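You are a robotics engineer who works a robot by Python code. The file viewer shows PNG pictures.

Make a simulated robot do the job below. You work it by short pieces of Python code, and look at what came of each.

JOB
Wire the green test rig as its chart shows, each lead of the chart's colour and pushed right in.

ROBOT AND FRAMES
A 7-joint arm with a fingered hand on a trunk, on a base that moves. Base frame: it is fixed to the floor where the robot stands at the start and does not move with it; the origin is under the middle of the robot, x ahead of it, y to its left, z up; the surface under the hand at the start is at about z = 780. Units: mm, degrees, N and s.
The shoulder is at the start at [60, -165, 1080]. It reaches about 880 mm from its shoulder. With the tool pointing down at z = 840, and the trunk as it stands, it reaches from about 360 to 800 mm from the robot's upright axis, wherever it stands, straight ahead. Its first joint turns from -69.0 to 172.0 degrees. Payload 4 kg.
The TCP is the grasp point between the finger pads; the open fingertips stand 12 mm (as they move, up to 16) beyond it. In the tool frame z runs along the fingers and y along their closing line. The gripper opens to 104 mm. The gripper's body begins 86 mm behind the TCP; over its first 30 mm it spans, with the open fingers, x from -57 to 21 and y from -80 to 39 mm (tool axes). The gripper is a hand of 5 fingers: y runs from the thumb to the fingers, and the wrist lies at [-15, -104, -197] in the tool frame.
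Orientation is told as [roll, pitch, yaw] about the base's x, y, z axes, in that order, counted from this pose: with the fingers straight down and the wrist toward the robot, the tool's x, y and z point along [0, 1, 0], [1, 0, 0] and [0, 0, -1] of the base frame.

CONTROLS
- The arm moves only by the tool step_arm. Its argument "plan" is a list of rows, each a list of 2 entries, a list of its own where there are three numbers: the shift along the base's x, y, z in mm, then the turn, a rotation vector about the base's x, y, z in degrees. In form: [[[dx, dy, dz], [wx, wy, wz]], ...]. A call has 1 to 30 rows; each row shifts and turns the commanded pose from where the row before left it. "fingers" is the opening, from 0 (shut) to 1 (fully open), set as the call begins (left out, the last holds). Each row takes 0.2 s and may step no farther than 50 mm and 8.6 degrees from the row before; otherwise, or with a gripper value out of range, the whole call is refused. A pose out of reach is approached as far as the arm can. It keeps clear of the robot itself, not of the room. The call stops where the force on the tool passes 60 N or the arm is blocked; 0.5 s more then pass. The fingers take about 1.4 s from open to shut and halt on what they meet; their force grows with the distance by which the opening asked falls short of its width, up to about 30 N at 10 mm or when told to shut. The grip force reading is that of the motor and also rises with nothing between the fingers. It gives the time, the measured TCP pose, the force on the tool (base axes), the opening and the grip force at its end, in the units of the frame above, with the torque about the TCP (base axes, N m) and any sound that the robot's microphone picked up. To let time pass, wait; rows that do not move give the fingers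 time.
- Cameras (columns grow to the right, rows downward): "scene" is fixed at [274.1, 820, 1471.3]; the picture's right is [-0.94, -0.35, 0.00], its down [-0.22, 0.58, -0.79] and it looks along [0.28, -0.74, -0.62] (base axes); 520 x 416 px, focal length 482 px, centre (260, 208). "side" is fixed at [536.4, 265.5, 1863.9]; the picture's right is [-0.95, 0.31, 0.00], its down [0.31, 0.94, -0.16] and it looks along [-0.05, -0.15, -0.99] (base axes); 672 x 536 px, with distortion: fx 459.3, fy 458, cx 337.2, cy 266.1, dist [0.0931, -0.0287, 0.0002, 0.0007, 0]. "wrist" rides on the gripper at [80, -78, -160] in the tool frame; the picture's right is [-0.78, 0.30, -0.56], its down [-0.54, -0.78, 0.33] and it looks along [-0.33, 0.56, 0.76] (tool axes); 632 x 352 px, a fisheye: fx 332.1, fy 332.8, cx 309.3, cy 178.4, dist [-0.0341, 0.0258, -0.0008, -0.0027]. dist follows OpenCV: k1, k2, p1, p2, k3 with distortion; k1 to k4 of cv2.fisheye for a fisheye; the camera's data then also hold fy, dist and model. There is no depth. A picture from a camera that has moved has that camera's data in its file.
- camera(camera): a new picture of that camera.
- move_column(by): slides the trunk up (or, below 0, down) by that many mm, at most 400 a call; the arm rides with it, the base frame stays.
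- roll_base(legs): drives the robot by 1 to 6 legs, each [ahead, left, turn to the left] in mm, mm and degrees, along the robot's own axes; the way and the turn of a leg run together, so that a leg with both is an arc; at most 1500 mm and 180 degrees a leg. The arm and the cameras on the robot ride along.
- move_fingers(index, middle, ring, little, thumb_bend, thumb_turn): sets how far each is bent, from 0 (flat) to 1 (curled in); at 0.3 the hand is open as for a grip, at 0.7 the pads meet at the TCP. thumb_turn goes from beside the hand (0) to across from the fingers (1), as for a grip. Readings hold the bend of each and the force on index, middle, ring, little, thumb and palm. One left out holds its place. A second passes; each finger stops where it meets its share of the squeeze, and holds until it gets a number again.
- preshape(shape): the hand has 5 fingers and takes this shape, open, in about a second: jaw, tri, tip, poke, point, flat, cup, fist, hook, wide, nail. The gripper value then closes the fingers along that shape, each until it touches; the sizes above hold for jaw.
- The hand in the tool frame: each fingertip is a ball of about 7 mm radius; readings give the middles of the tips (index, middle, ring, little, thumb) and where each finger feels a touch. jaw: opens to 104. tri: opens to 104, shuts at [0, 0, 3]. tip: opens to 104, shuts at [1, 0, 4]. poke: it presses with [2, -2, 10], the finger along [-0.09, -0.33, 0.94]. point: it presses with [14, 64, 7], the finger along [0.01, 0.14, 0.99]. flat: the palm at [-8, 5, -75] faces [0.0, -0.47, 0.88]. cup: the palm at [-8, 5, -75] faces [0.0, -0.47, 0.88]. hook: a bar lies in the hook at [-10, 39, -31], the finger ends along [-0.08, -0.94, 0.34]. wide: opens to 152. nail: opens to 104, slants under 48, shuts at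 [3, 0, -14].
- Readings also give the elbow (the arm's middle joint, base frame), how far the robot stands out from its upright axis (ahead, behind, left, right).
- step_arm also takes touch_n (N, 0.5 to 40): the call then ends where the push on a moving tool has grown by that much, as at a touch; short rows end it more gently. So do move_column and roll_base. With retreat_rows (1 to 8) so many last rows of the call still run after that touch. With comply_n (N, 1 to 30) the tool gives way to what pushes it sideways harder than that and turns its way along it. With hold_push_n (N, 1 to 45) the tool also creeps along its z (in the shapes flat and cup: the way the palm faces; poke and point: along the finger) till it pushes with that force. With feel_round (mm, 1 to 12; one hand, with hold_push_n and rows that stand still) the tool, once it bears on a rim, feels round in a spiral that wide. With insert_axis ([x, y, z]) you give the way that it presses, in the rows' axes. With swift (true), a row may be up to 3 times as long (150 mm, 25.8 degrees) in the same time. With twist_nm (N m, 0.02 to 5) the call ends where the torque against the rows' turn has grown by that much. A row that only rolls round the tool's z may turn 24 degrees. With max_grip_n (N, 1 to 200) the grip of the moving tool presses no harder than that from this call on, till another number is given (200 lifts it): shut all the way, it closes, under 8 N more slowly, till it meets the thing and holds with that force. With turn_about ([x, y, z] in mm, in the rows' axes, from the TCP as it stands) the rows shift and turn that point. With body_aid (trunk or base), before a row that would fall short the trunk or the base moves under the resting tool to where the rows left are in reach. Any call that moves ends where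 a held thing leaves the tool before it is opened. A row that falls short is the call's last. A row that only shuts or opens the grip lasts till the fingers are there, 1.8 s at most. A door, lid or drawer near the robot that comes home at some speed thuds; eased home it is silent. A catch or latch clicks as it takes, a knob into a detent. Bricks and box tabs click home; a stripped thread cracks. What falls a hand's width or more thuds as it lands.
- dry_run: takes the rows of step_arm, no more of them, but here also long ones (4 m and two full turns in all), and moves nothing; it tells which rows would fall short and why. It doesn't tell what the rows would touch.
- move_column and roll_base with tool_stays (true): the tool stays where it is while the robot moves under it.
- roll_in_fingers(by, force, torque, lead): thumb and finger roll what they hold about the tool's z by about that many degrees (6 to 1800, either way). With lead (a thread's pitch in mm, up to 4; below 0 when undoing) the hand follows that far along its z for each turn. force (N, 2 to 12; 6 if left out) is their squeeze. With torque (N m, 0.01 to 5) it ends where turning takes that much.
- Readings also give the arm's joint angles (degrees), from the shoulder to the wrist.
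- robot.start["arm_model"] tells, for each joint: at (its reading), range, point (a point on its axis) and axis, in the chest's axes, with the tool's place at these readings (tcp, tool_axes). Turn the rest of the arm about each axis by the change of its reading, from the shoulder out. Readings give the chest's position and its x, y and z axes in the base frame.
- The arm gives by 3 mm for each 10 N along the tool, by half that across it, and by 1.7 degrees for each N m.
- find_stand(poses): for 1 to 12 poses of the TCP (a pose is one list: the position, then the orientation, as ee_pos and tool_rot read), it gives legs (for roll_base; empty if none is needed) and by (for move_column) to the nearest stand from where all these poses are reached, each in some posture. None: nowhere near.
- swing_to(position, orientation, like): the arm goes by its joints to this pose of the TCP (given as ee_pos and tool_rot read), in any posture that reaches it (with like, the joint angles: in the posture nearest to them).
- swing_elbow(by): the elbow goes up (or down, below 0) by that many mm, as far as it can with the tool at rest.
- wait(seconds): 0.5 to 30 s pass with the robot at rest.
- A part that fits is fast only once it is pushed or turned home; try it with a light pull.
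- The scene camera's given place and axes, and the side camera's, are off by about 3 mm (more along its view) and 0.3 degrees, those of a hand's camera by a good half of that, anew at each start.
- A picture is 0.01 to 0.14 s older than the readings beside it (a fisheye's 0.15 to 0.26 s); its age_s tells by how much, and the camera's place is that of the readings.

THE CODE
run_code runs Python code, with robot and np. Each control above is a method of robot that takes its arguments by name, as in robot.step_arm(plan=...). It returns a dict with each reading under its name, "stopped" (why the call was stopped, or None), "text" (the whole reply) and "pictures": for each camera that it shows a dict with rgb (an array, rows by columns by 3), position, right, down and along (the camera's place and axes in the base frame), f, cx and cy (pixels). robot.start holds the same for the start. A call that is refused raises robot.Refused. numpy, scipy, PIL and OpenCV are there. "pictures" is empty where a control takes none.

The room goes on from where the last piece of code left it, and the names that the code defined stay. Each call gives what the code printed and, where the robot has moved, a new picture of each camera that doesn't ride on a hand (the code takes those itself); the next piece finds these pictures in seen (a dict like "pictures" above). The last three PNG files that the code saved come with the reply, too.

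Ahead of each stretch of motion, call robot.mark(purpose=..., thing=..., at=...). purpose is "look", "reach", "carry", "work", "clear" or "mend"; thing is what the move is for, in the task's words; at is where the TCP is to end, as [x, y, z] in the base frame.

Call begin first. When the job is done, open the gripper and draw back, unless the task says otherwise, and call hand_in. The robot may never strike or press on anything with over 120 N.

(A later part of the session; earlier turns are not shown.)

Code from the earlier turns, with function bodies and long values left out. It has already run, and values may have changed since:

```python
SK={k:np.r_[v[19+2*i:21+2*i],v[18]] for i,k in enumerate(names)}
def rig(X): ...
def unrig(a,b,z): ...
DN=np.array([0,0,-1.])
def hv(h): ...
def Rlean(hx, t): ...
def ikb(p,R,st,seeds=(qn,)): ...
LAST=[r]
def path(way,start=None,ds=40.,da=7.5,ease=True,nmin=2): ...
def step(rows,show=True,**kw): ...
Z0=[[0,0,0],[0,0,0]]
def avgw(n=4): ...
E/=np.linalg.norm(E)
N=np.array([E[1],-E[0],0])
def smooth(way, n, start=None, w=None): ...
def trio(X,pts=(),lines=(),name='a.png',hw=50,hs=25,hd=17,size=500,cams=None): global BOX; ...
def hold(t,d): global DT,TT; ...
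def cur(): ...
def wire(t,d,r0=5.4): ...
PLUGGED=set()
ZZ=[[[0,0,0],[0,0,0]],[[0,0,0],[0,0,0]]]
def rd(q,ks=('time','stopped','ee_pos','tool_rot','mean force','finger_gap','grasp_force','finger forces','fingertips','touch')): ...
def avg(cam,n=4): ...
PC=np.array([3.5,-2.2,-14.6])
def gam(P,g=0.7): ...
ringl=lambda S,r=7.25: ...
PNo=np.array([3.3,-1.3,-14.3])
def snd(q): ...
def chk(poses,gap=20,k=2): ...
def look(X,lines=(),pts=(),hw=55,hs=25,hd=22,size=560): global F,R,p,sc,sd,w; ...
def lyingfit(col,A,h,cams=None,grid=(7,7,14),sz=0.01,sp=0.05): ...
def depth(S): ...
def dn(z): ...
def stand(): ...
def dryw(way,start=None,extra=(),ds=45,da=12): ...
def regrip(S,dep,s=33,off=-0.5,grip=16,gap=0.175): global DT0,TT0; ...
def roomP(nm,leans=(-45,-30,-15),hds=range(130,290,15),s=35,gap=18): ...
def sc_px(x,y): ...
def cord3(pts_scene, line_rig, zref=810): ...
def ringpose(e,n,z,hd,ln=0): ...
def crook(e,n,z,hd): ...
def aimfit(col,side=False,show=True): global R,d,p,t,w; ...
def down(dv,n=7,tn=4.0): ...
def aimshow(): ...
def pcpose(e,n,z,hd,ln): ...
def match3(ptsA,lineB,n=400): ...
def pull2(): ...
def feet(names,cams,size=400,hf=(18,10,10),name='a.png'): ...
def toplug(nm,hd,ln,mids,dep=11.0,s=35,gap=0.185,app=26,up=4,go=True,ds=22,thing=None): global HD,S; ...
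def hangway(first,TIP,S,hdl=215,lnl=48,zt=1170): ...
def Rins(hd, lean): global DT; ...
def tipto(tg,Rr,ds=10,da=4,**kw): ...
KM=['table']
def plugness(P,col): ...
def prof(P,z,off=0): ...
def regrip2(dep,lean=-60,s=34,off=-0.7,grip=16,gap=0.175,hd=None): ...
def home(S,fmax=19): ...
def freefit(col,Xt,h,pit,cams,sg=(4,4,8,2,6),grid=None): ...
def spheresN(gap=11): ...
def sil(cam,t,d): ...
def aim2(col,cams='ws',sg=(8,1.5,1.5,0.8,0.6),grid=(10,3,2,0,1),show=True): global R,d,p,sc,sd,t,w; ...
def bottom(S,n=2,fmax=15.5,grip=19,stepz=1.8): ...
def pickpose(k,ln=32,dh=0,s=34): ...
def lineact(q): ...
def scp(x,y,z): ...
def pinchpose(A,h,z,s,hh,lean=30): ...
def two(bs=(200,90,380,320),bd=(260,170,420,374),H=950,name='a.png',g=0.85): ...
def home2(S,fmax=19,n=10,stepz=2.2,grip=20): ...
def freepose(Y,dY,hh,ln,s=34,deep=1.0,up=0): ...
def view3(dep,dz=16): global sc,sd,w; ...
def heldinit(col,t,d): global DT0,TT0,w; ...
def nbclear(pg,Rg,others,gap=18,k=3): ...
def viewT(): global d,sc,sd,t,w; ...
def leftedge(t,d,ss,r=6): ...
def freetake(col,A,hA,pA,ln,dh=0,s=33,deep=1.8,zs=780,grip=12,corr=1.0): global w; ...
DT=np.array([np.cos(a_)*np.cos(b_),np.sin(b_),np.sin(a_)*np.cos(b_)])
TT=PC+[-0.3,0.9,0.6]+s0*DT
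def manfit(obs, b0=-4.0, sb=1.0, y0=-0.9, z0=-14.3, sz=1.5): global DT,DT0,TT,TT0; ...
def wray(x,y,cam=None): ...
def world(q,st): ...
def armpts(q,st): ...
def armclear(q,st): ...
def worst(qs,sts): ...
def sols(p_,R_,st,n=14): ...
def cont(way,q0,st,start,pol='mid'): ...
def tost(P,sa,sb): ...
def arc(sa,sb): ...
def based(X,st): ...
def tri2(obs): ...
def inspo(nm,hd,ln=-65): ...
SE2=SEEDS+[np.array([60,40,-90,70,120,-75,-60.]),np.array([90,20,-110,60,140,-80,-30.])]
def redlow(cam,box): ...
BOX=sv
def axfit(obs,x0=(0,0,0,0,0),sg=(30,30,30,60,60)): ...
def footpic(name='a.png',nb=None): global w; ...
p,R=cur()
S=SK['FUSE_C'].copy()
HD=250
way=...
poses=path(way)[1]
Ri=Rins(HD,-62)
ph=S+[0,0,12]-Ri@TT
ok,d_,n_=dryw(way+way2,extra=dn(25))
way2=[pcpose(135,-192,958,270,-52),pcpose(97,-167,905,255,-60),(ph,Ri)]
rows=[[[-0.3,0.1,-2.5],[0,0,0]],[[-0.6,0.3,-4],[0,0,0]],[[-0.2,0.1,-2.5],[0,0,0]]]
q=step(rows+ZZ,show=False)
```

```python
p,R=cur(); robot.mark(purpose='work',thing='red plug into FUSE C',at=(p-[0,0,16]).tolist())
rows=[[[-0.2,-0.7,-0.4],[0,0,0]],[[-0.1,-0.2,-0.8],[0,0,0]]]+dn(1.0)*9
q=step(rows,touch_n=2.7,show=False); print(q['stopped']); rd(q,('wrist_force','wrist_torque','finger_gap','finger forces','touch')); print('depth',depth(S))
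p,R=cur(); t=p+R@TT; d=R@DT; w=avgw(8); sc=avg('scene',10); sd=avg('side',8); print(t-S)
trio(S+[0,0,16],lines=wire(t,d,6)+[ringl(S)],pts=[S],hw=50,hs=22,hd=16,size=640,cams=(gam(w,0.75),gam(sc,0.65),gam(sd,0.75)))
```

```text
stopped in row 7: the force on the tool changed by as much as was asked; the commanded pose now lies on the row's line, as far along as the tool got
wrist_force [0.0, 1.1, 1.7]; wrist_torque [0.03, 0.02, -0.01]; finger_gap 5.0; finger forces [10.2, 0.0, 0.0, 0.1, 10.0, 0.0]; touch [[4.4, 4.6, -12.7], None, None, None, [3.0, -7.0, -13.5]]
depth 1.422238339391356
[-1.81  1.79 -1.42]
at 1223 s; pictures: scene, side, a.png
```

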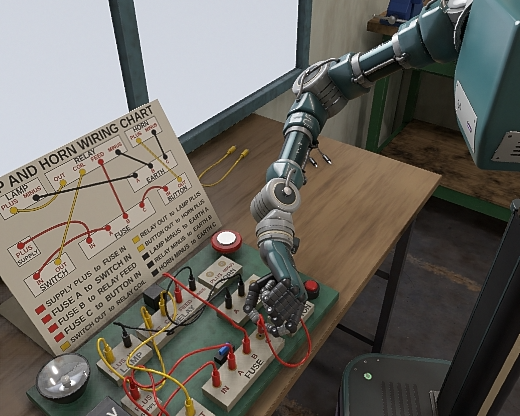

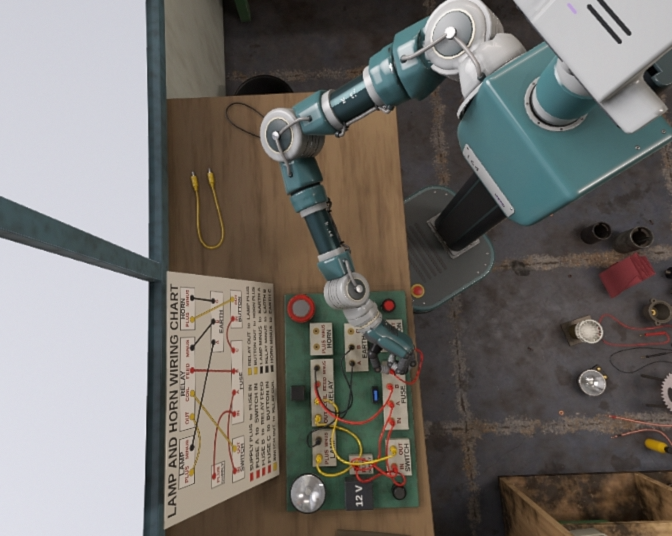

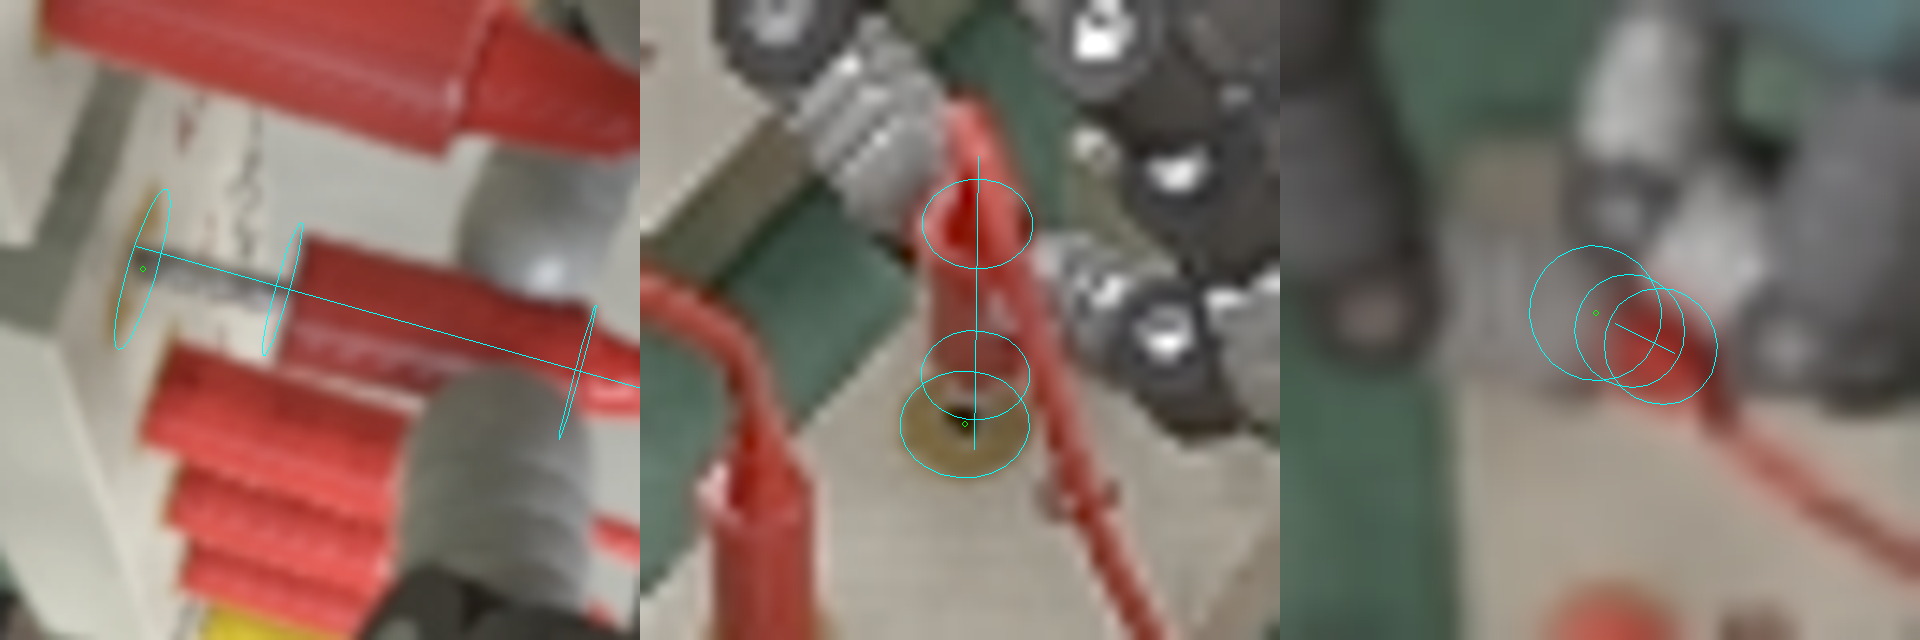

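```python
w=avgw(16); sc=avg('scene',24); sd=avg('side',12)
trio(S+[0,0,8],hw=26,hs=13,hd=12,size=660,cams=(gam(w,0.9),gam(sc,0.7),gam(sd,0.75)))
sv=BOX; trio(S+[0,0,8],lines=wire(S,DN,6)+[ringl(S)],pts=[S],hw=26,hs=13,hd=12,size=660,cams=(gam(w,0.9),gam(sc,0.7),gam(sd,0.75)),name='b.png')
```

```text
at 1223 s; pictures: a.png, b.png
```

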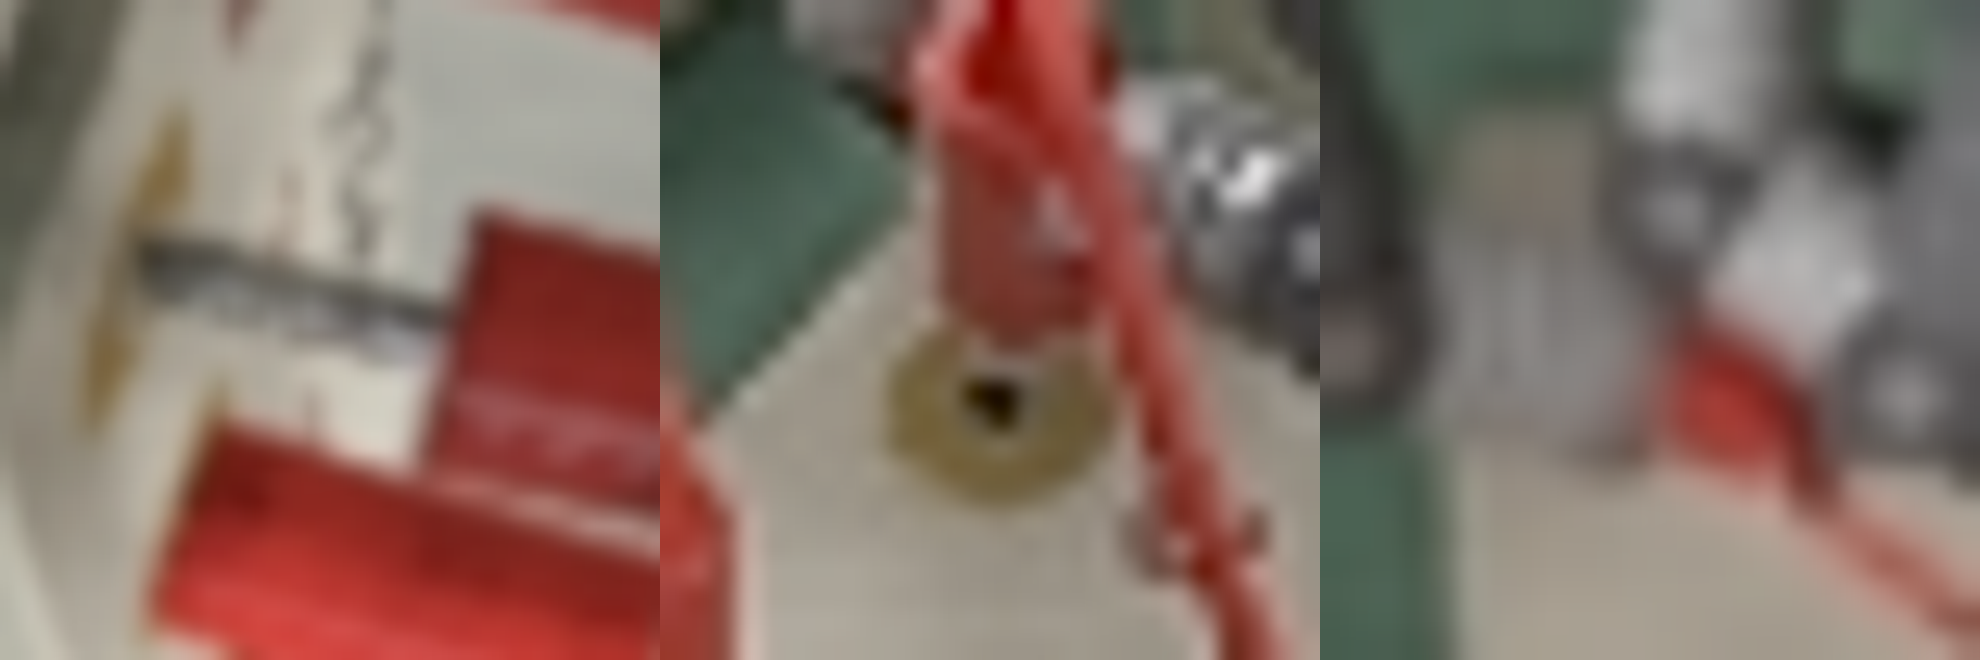

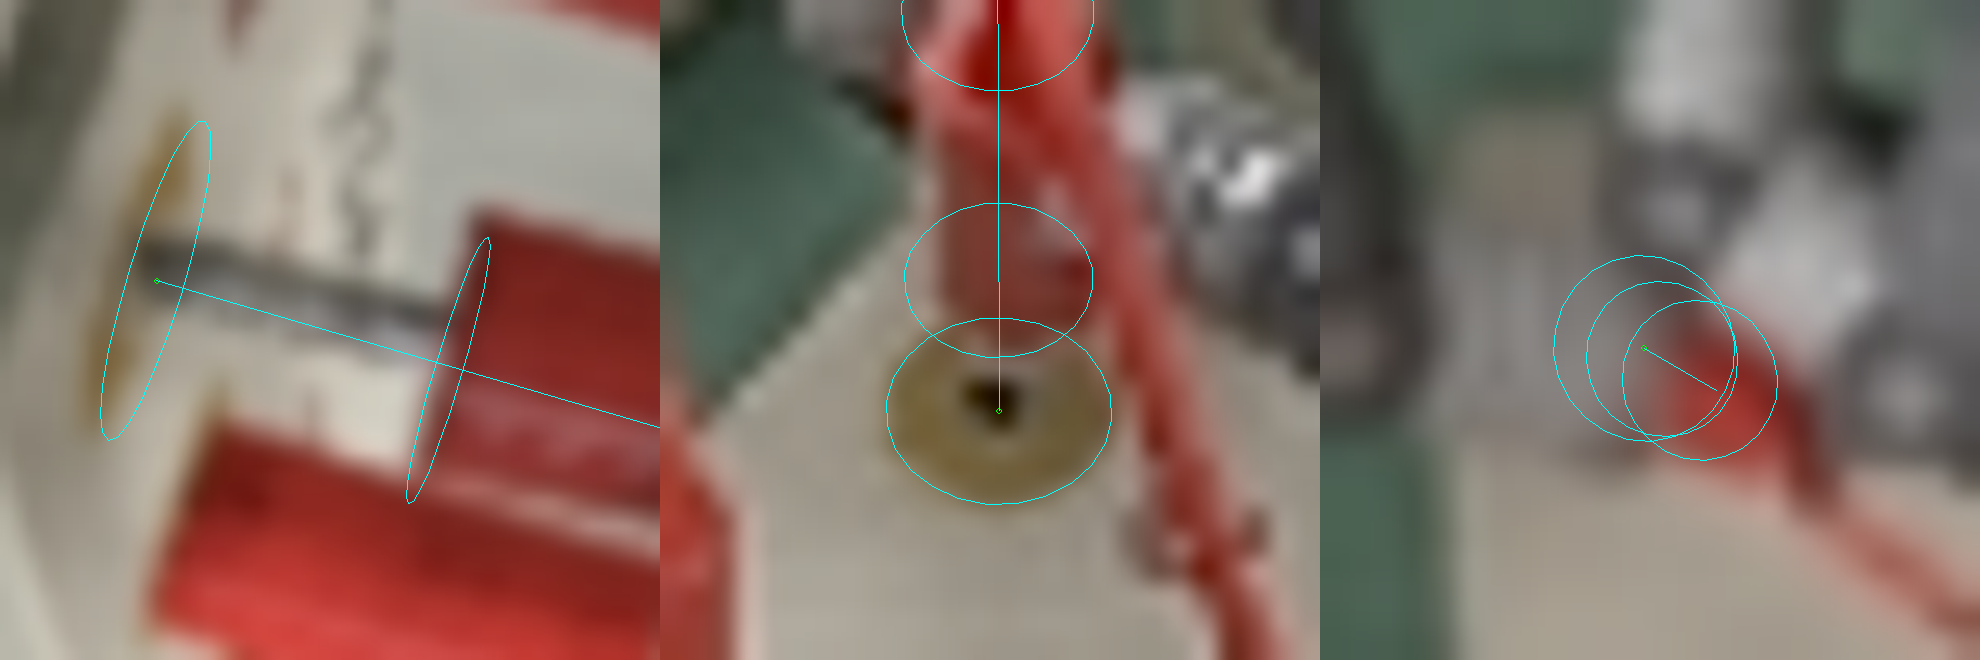

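```python
rows=[[[0.8,0,0.9],[0,0,0]],[[0.6,0,0],[0,0,0]],Z0]+dn(1.0)*9
q=step(rows,touch_n=2.8,show=False); print(q['stopped']); rd(q,('wrist_force','wrist_torque','finger_gap','finger forces','touch')); print('depth',depth(S))
p,R=cur(); t=p+R@TT; d=R@DT; w=avgw(8); sc=avg('scene',12); sd=avg('side',8); print(t-S)
trio(S+[0,0,8],lines=wire(S-[0,0,3],DN,6)+[ringl(S)],pts=[S],hw=26,hs=13,hd=12,size=660,cams=(gam(w,0.9),gam(sc,0.7),gam(sd,0.75)))
```

```text
stopped in row 7: the force on the tool changed by as much as was asked; the commanded pose now lies on the row's line, as far along as the tool got
wrist_force [0.5, 1.3, 2.2]; wrist_torque [-0.02, 0.01, -0.02]; finger_gap 5.0; finger forces [10.3, 0.0, 0.0, 0.0, 10.6, 0.0]; touch [[3.8, 3.4, -13.3], None, None, None, [3.0, -6.5, -13.5]]
depth 0.28809823741153195
[ 1.39  2.24 -0.29]
at 1225 s; pictures: scene, side, a.png
```

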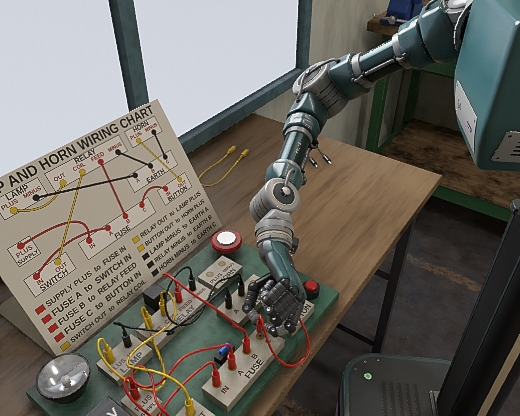

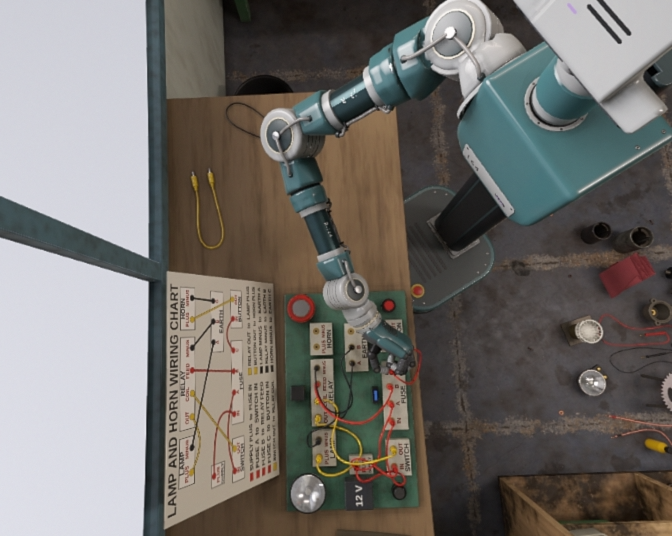

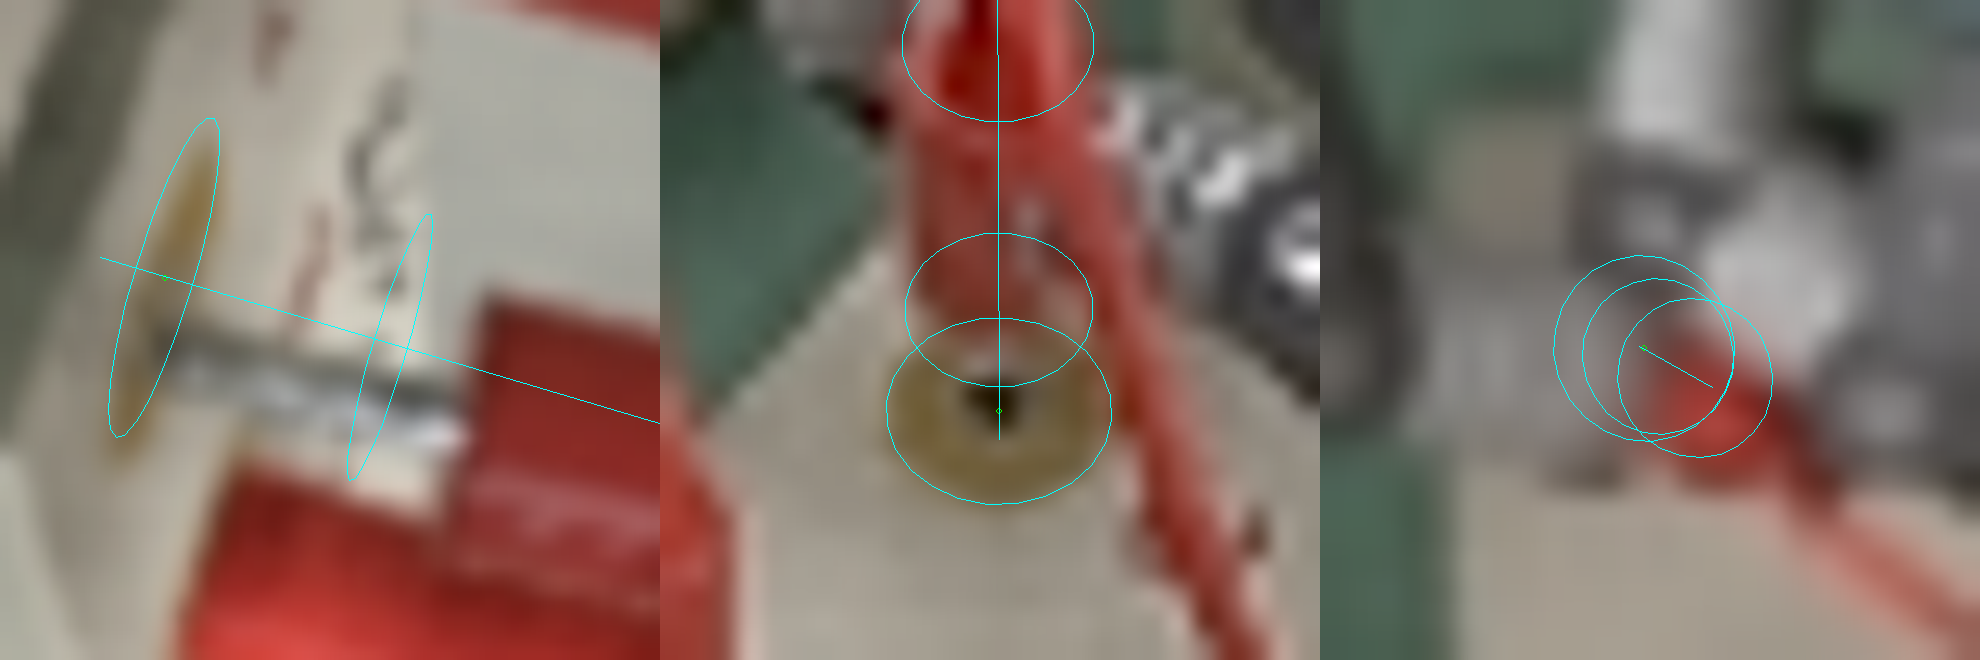

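```python
rows=[[[-0.6,0.6,1.2],[0,0,0]],[[-1.1,1.2,0],[0,0,0]],Z0]+dn(1.0)*9
q=step(rows,touch_n=2.8,show=False); print(q['stopped']); rd(q,('wrist_force','wrist_torque','finger_gap','finger forces','touch')); print('depth',depth(S))
p,R=cur(); t=p+R@TT; d=R@DT; w=avgw(8); sc=avg('scene',12); sd=avg('side',8); print(t-S)
trio(S+[0,0,8],lines=wire(S-[0,0,3],DN,6)+[ringl(S)],pts=[S],hw=26,hs=13,hd=12,size=660,cams=(gam(w,0.9),gam(sc,0.7),gam(sd,0.75)))
```

```text
stopped in row 10: the force on the tool changed by as much as was asked; the commanded pose now lies on the row's line, as far along as the tool got
wrist_force [0.0, 0.4, 2.1]; wrist_torque [0.0, -0.02, 0.01]; finger_gap 5.0; finger forces [10.2, 0.0, 0.0, 0.0, 10.8, 0.0]; touch [[3.8, 3.4, -13.3], None, None, None, [2.6, -7.7, -13.6]]
depth 4.218936802362919
[-0.72  4.01 -4.22]
at 1228 s; pictures: scene, side, a.png
```

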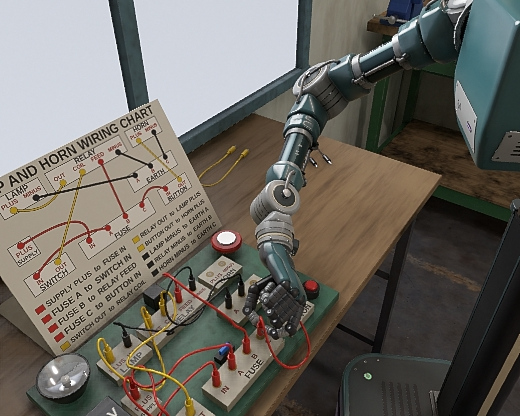

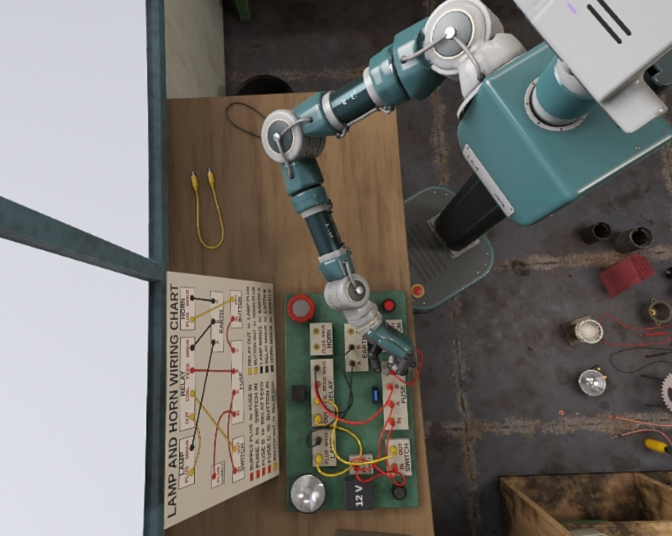

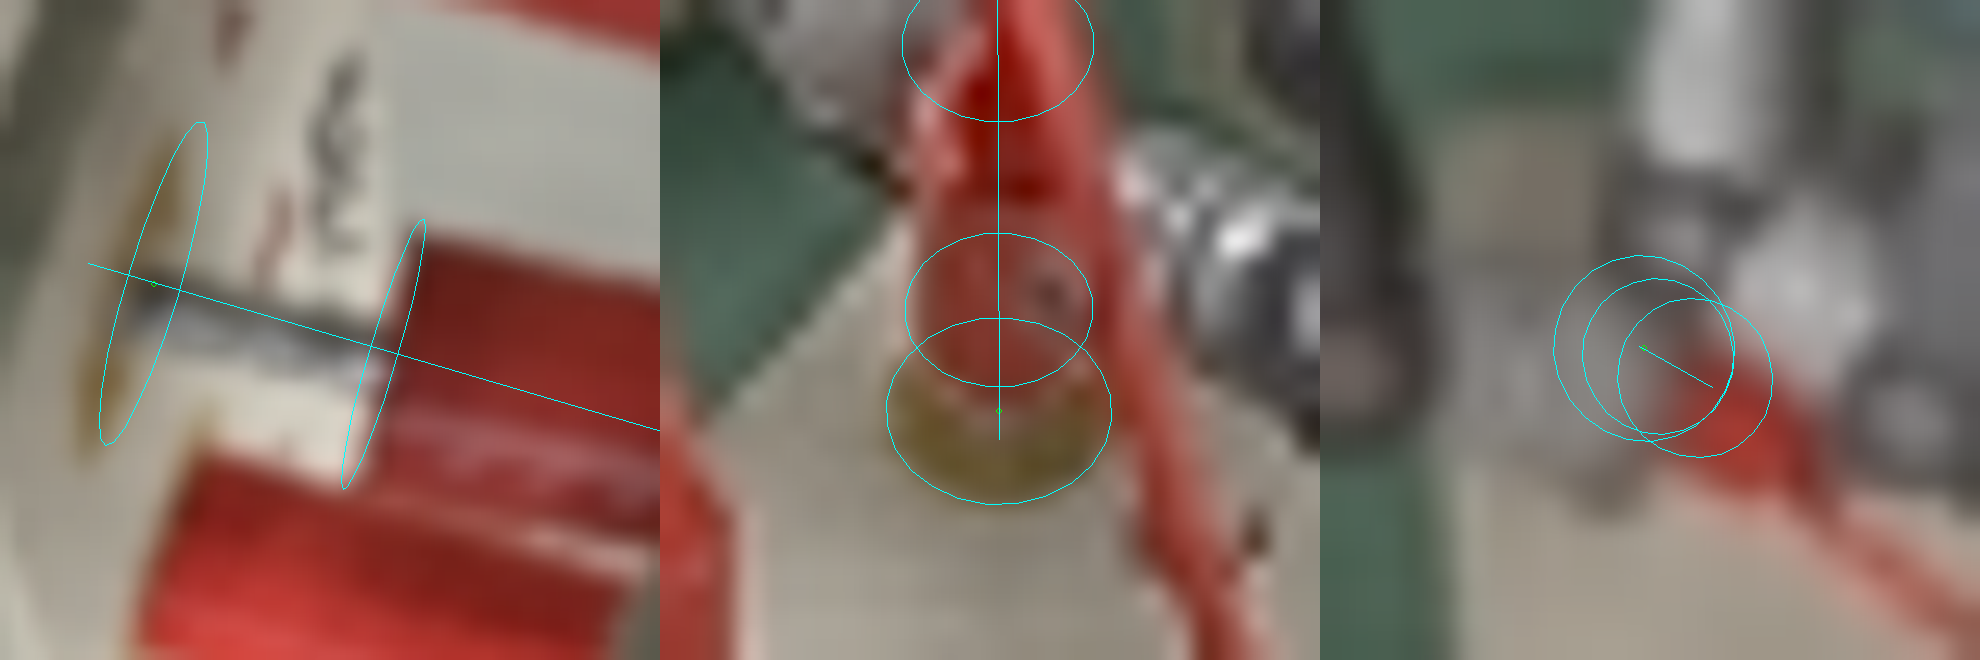

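```python
print('PC-S',p+R@PC-S)
q=step([[[0.2,-1.1,-0.7],[0,0,0]]]*3+ZZ,show=False,max_grip_n=16); hold(S-[0,0,4.0],DN); lineact(q)
r=home2(S,n=12); print(r); rd(LAST[0],('mean force','finger_gap','finger forces','touch'))
view3(13.4,14); footpic('b.png')
```

```text
PC-S [-2.27  2.57 29.86]
F [-0.8, 1.14, 2.35] gap 4.6 line near -0.1 index 3.5 | pinch near -0.5 index 3.1 up 30.1 | depth 4.0 []
F [0.1, 1.1, 3.97] gap 4.1 line near -2.8 index -2.2 | pinch near -1.2 index 2.4 up 26.8 | depth 6.4 []
F [-0.38, 0.34, 6.25] gap 4.2 line near -4.4 index -0.1 | pinch near -1.4 index 1.7 up 27.8 | depth 6.2 []
F [0.58, -0.45, 6.57] gap 4.2 line near 2.8 index 7.2 | pinch near -1.2 index 1.9 up 24.4 | depth 9.2 []
F [-0.39, -0.53, 11.46] gap 4.2 line near -4.7 index 2.9 | pinch near -2.4 index 1.0 up 24.5 | depth 9.1 []
F [0.35, -1.28, 13.78] gap 4.3 line near -2.2 index 5.1 | pinch near -1.6 index 1.1 up 25.2 | depth 9.3 []
F [0.08, -1.06, 15.72] gap 4.7 line near -3.9 index 5.4 | pinch near -2.2 index 1.8 up 24.5 | depth 10.3 []
F [-1.16, -1.11, 16.77] gap 4.9 line near -3.0 index 5.3 | pinch near -0.6 index 0.7 up 23.8 | depth 11.6 []
F [-0.65, -0.59, 17.72] gap 4.9 line near -0.2 index 3.2 | pinch near -1.0 index 0.4 up 21.1 | depth 13.6 []
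F [-1.04, -0.68, 17.21] gap 4.9 line near -2.6 index 3.3 | pinch near -0.5 index 0.5 up 20.6 | depth 14.0 []
F [-0.76, -0.89, 12.8] gap 4.5 line near -3.0 index 6.9 | pinch near -1.4 index -0.2 up 16.2 | depth 18.7 [('heard', 'snap')]
F [-1.93, -0.26, 16.18] gap 4.5 line near -2.2 index 1.1 | pinch near -0.3 index -0.8 up 16.0 | depth 18.8 []
home
mean force [-1.93, -0.26, 16.18]; finger_gap 4.5; finger forces [22.1, 0.1, 0.0, 0.0, 21.4, 0.0]; touch [[3.1, 3.1, -12.3], None, None, None, [-0.3, -7.1, -13.8]]
camera [   9.8  -183.17   12.66]
at 1237 s; pictures: scene, side, a.png, b.png
```

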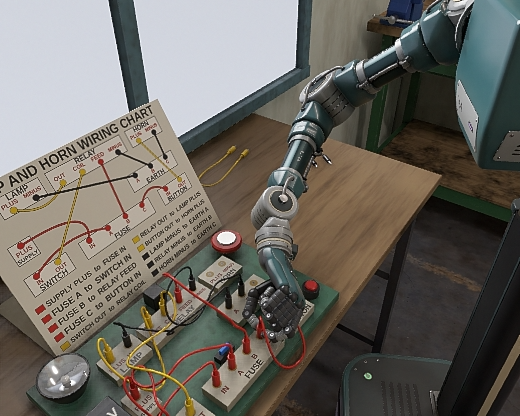

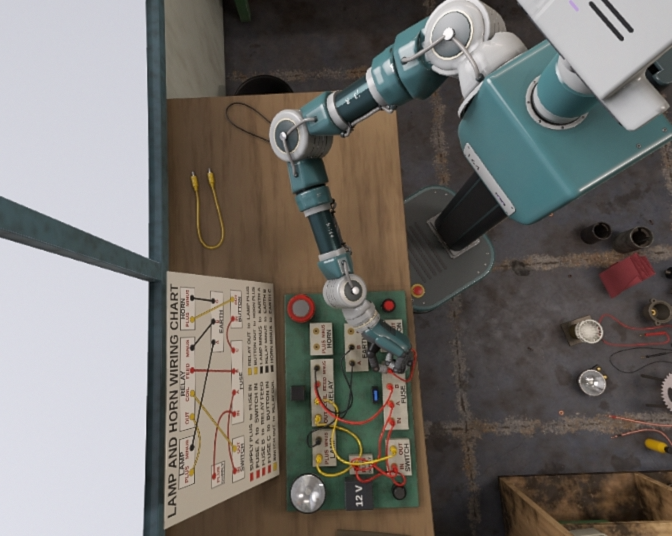

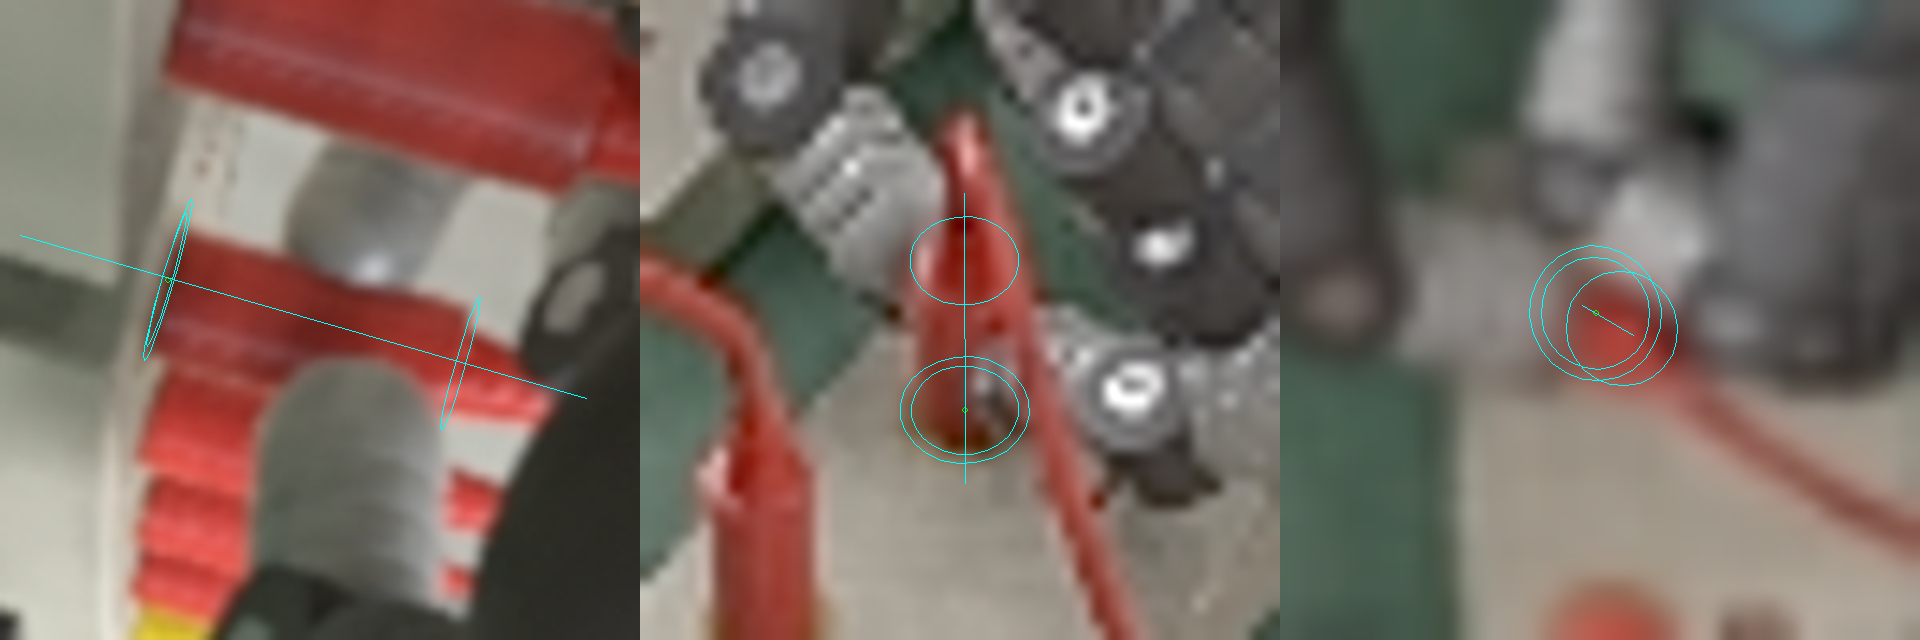

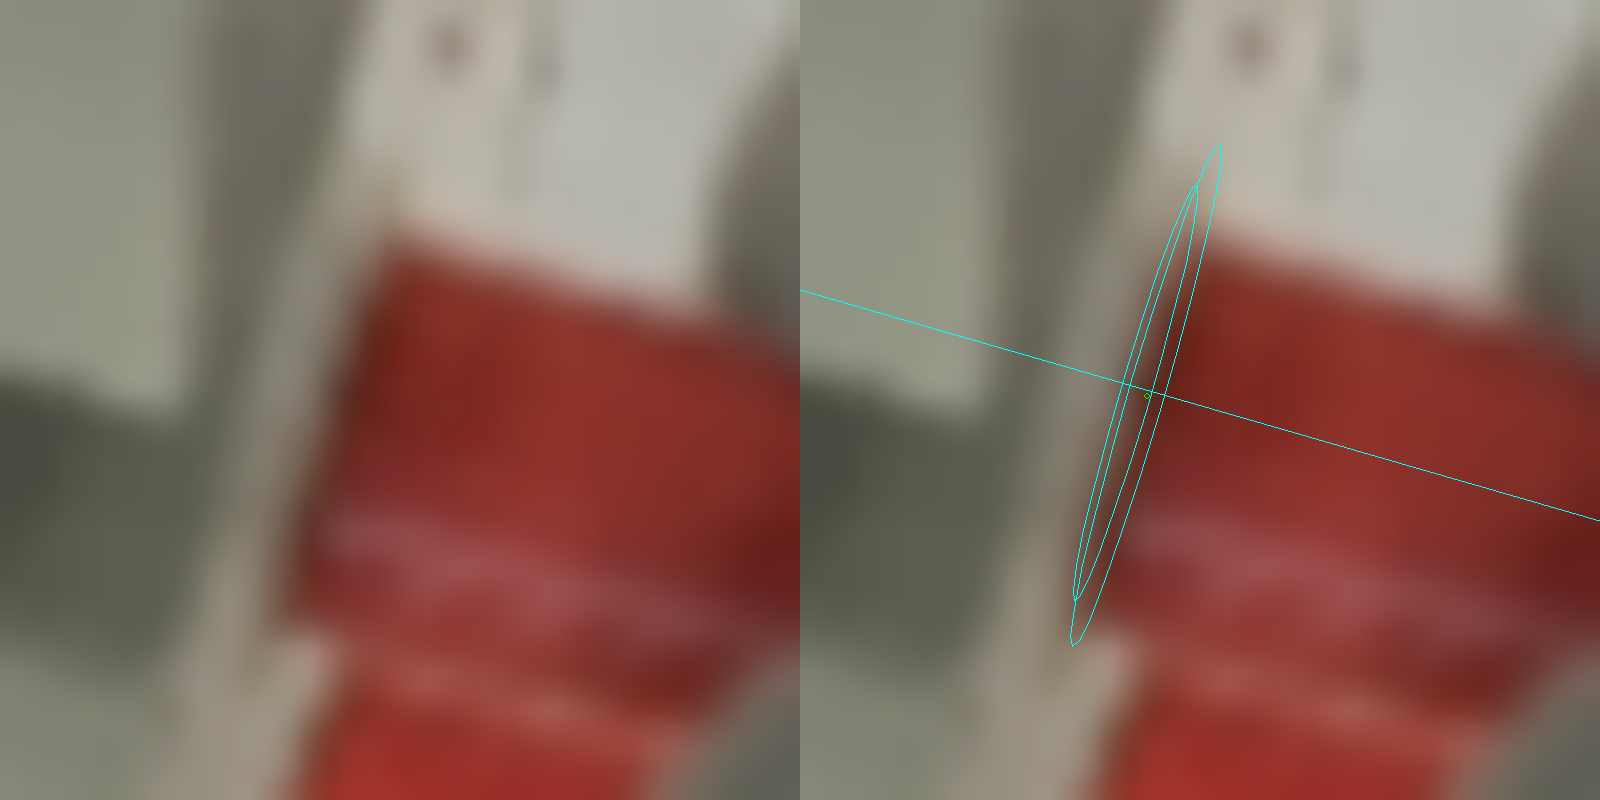

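```python
q=step([[[0.15,0.05,2.35],[0,0,0]]]*4+ZZ,show=False); print(q['mean force'])
for i in range(4):
    if q['mean force'][2]<-1.8: break
    q=step([[[0,0,min(3.0,(q['mean force'][2]+2.7)/1.6)],[0,0,0]]]+ZZ,show=False); print(q['mean force'],snd(q))
footpic('b.png')
```

```text
[-0.34, 0.42, 0.29]
[-0.2, -0.62, -4.85] []
camera [  10.68 -183.71   15.75]
at 1239 s; pictures: scene, side, b.png
```

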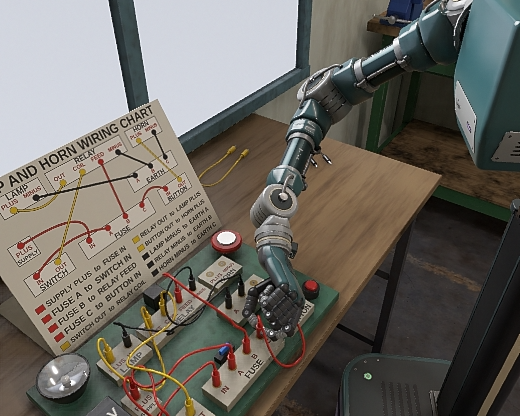

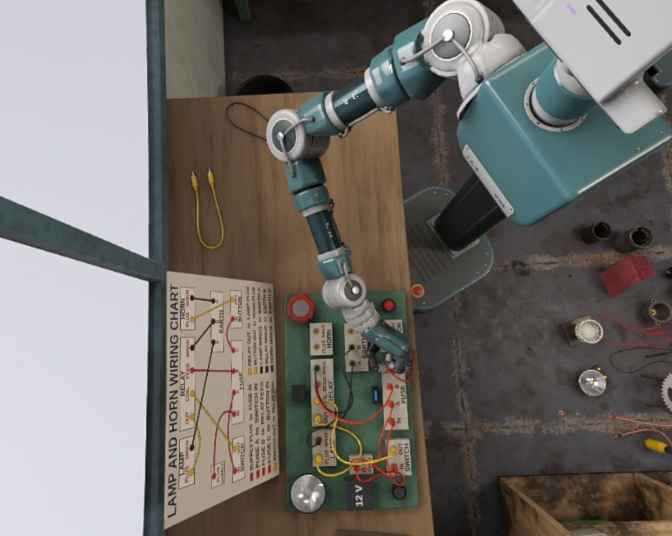

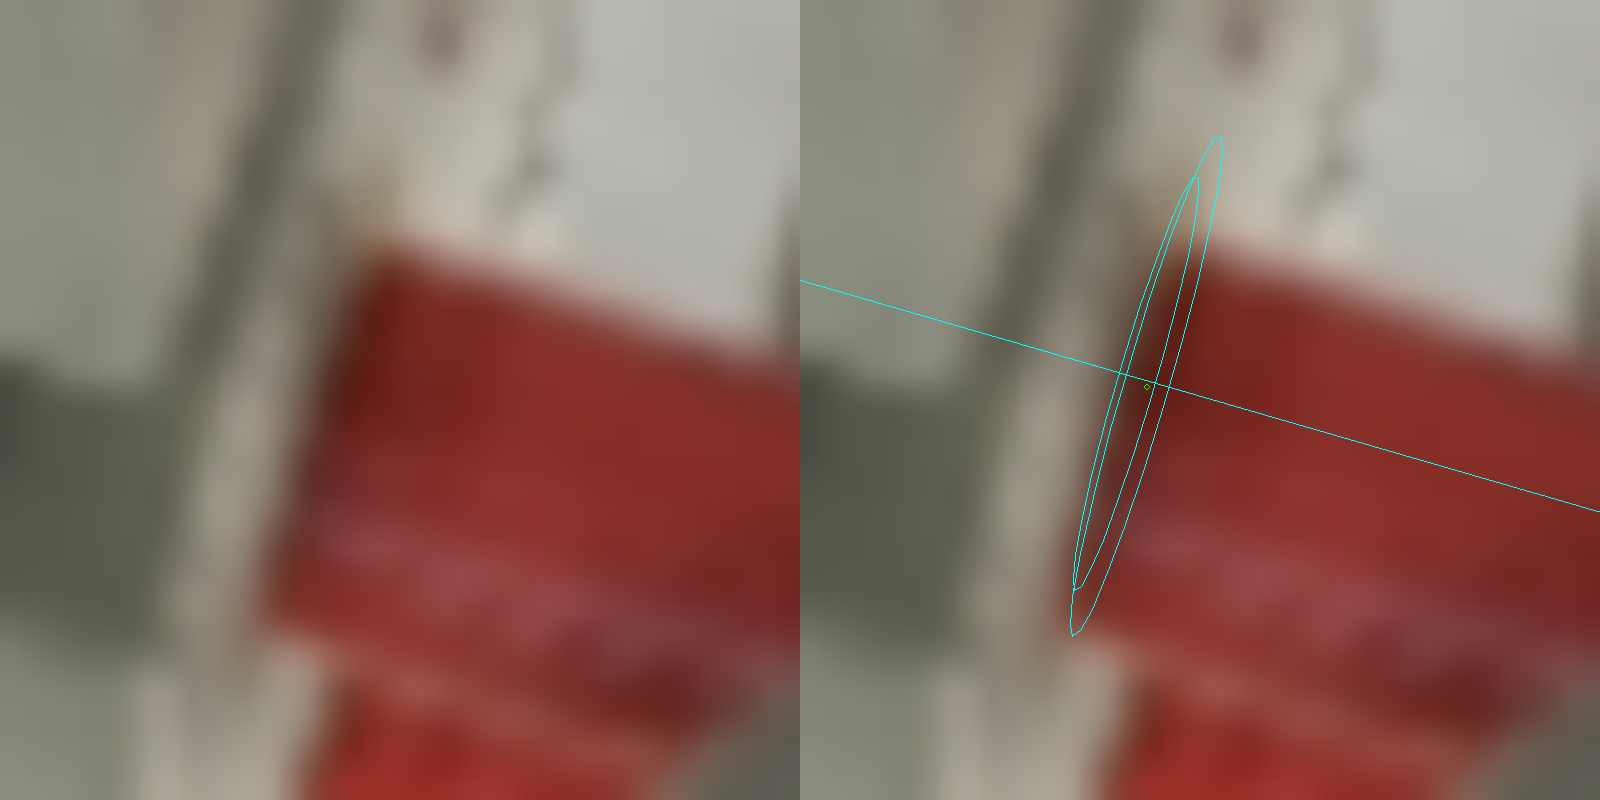

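```python
PLUGGED.add('FUSE_C'); KM[0]='table'
sc=avg('scene',10); sd=avg('side',10)
w0=dict(w)
Yb,hb=lyingfit('Y',unrig(-406,252,785.9),263,cams=[sd,sc],grid=(4,4,9)); Ya,ha=lyingfit('Y',unrig(-398,291,785.9),263,cams=[sd,sc],grid=(4,4,9)); print(rig(Yb),hb,rig(Ya),ha)
trio(Yb-26*hv(hb)+20*N,lines=wire(Yb,hv(hb),6)+wire(Ya,hv(ha),6),hw=30,hs=25,hd=25,size=660,cams=(gam(sc,0.7),gam(sc,0.7),gam(sd,0.75)))
st=stand()
for n_,h_ in ((170,257),(170,245),(150,257),(150,240)):
    P_=pinchpose(unrig(-406,n_,785.9),h_,788.5,34,h_-6,26); q_,m=ikb(*P_,st,SE2); print(n_,h_,round(m),q_.round(),'wrist',rig(world(q_,st)[2][5]).round(),'elbow',rig(world(q_,st)[2][3]).round())
```

```text
edges [29, 28] rms 0.35 x [-1.26 -0.15  1.82  0.   -0.  ] sd [1.06 0.36 1.58 0.01 0.05] bias [-0.5 -0.4]
edges [30, 30] rms 0.39 x [ 0.02 -0.04  0.28  0.    0.  ] sd [0.9  0.37 1.61 0.01 0.05] bias [-0.42 -0.33]
[-404.58  252.79  785.9 ] 264.8219698036514 [-397.99  291.17  785.9 ] 263.279680889989
170 257 16 [  69.   37. -109.   50.  -72.   99.   52.] wrist [-280.  276.  945.] elbow [-447.   67. 1122.]
170 245 15 [  68.   36. -106.   41.  -66.  100.   55.] wrist [-305.  299.  945.] elbow [-442.   65. 1115.]
150 257 18 [  70.   40. -109.   57.  -72.   97.   56.] wrist [-280.  256.  945.] elbow [-464.   66. 1127.]
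150 240 18 [  68.   40. -106.   48.  -63.   97.   62.] wrist [-317.  288.  945.] elbow [-465.   63. 1119.]
at 1239 s; pictures: a.png
```

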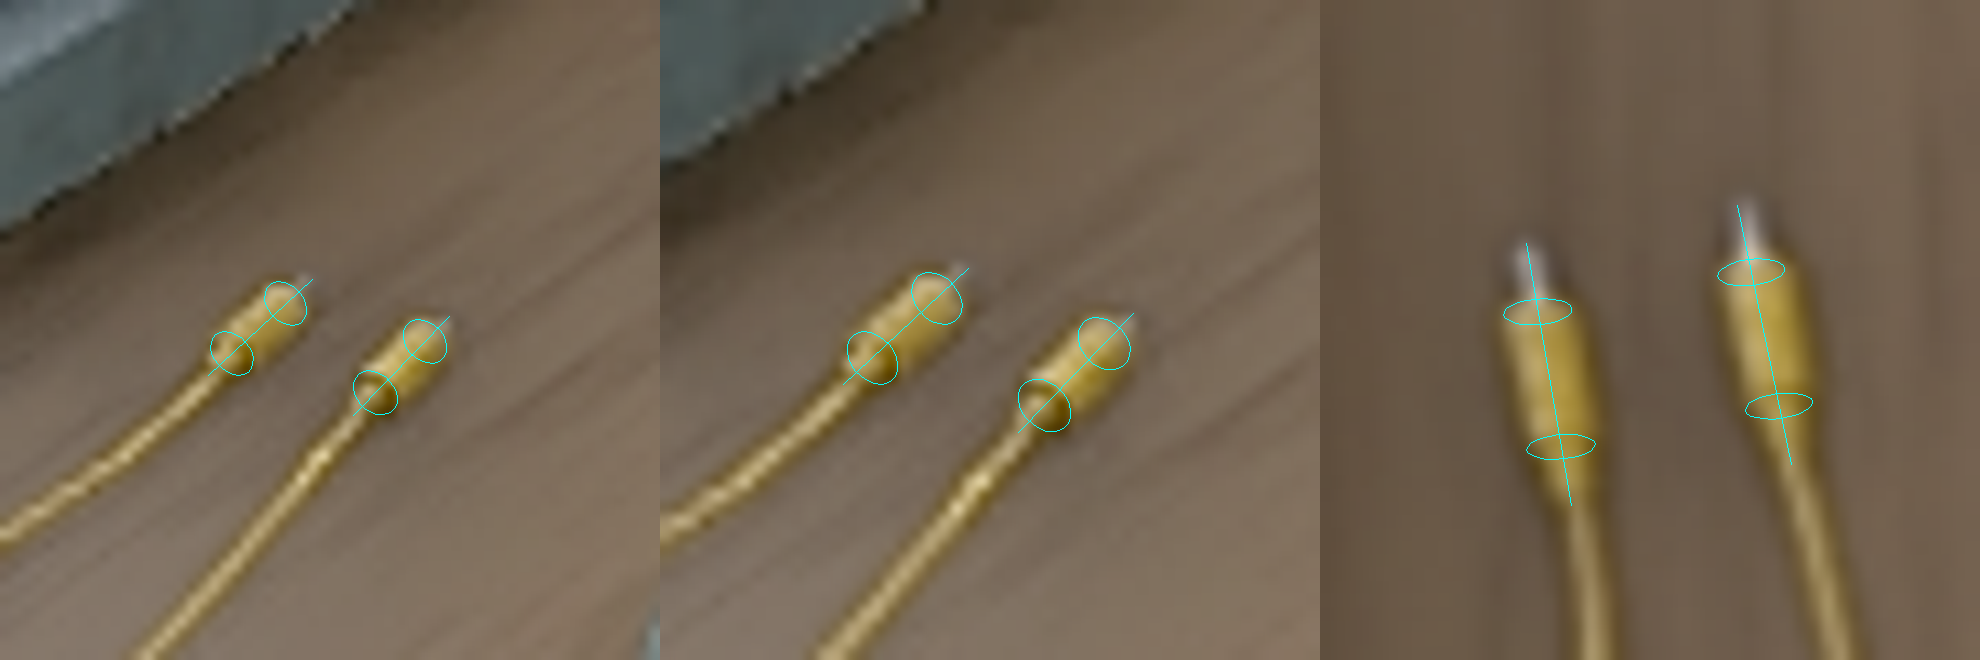

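```python
p,R=cur(); Cb=Yb-27*hv(hb); G0=np.r_[(Cb+19.5*hv(hb+90))[:2],789.3]; R0=Rlean(hb-90,-8); ps=G0-R0@PNo
way=[(p+9*hv(HD)+[0,0,16],R),(p+20*hv(HD)+[0,0,70],Rlean(248,-54)),pcpose(-110,-95,965,225,-32),pcpose(-320,140,915,186,-12),(ps+[0,0,60]-8*N,R0),(ps+[0,0,24],R0)]
rows=smooth(way,25,w=0.8); poses=path(way)[1]; PLUGGED.discard('FUSE_C'); chk(poses,18); PLUGGED.add('FUSE_C'); print(len(rows))
G1=unrig(-358,168,789.3); R1=Rlean(hb-105,-8)
ok,d_,n_=dryw(way+[(ps,R0),(G1-R1@PNo,R1)]); print(ok,'' if ok else d_['text'][:500])
qs,em=cont(way+[(ps,R0)],LAST[0]['joint angles'],stand(),cur(),'min'); print(qs[-1].round(),[(nm,rig(X).round()) for X,r_,nm in armpts(qs[-1],stand())[6::5]])
if ok:
    robot.mark(purpose='clear',thing='red plug in FUSE C',at=way[1][0].tolist())
    q=step([[[0,0,-1.0],[0,0,0]],Z0],fingers=0.175,show=False); rd(q,('finger_gap','finger forces'))
    robot.mark(purpose='reach',thing='third yellow lead, to slide it away from the window',at=ps.tolist())
    q=step(rows+ZZ,show=False); rd(q,('time','stopped','ee_pos','mean force','finger_gap','joint angles'))
    w=avgw(5); Yb2,hb2=lyingfit('Y',Yb,hb,grid=(4,4,5)); print(rig(Yb2),hb2)
    look(Cb+19*N,lines=wire(Yb2,hv(hb2),6)+wire(Ya,hv(ha),6),hw=90,hs=34,hd=34,size=560)
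```

```text
least clearance [((8.6, 'cam', 'board'), 0), ((16.0, 'mtip', 'BUTTON_IN'), 1), ((25.5, 'itip', 'table'), 22)]
30
True 
[  79.   58. -127.   58.  -14.   45.   63.] [('fore', array([-559.,   48., 1179.])), ('fore', array([-477.,  279.,  973.]))]
finger_gap 18.6; finger forces [0.0, 0.1, 0.0, 0.0, 0.1, 0.0]
time 1248.8; stopped None; ee_pos [733.8, -201.8, 800.5]; mean force [0.2, 0.34, -0.03]; finger_gap 18.5; joint angles [72.2, 64.1, -106.5, 64.6, 144.3, -47.5, -104.0]
edges [29] rms 0.61 x [ 1.7   1.59 -0.8   0.   -0.  ] sd [0.15 0.08 0.36 0.01 0.05] bias [-0.1]
[-406.62  251.19  785.9 ] 264.0238263247941
at 1249 s; pictures: scene, side, a.png
```

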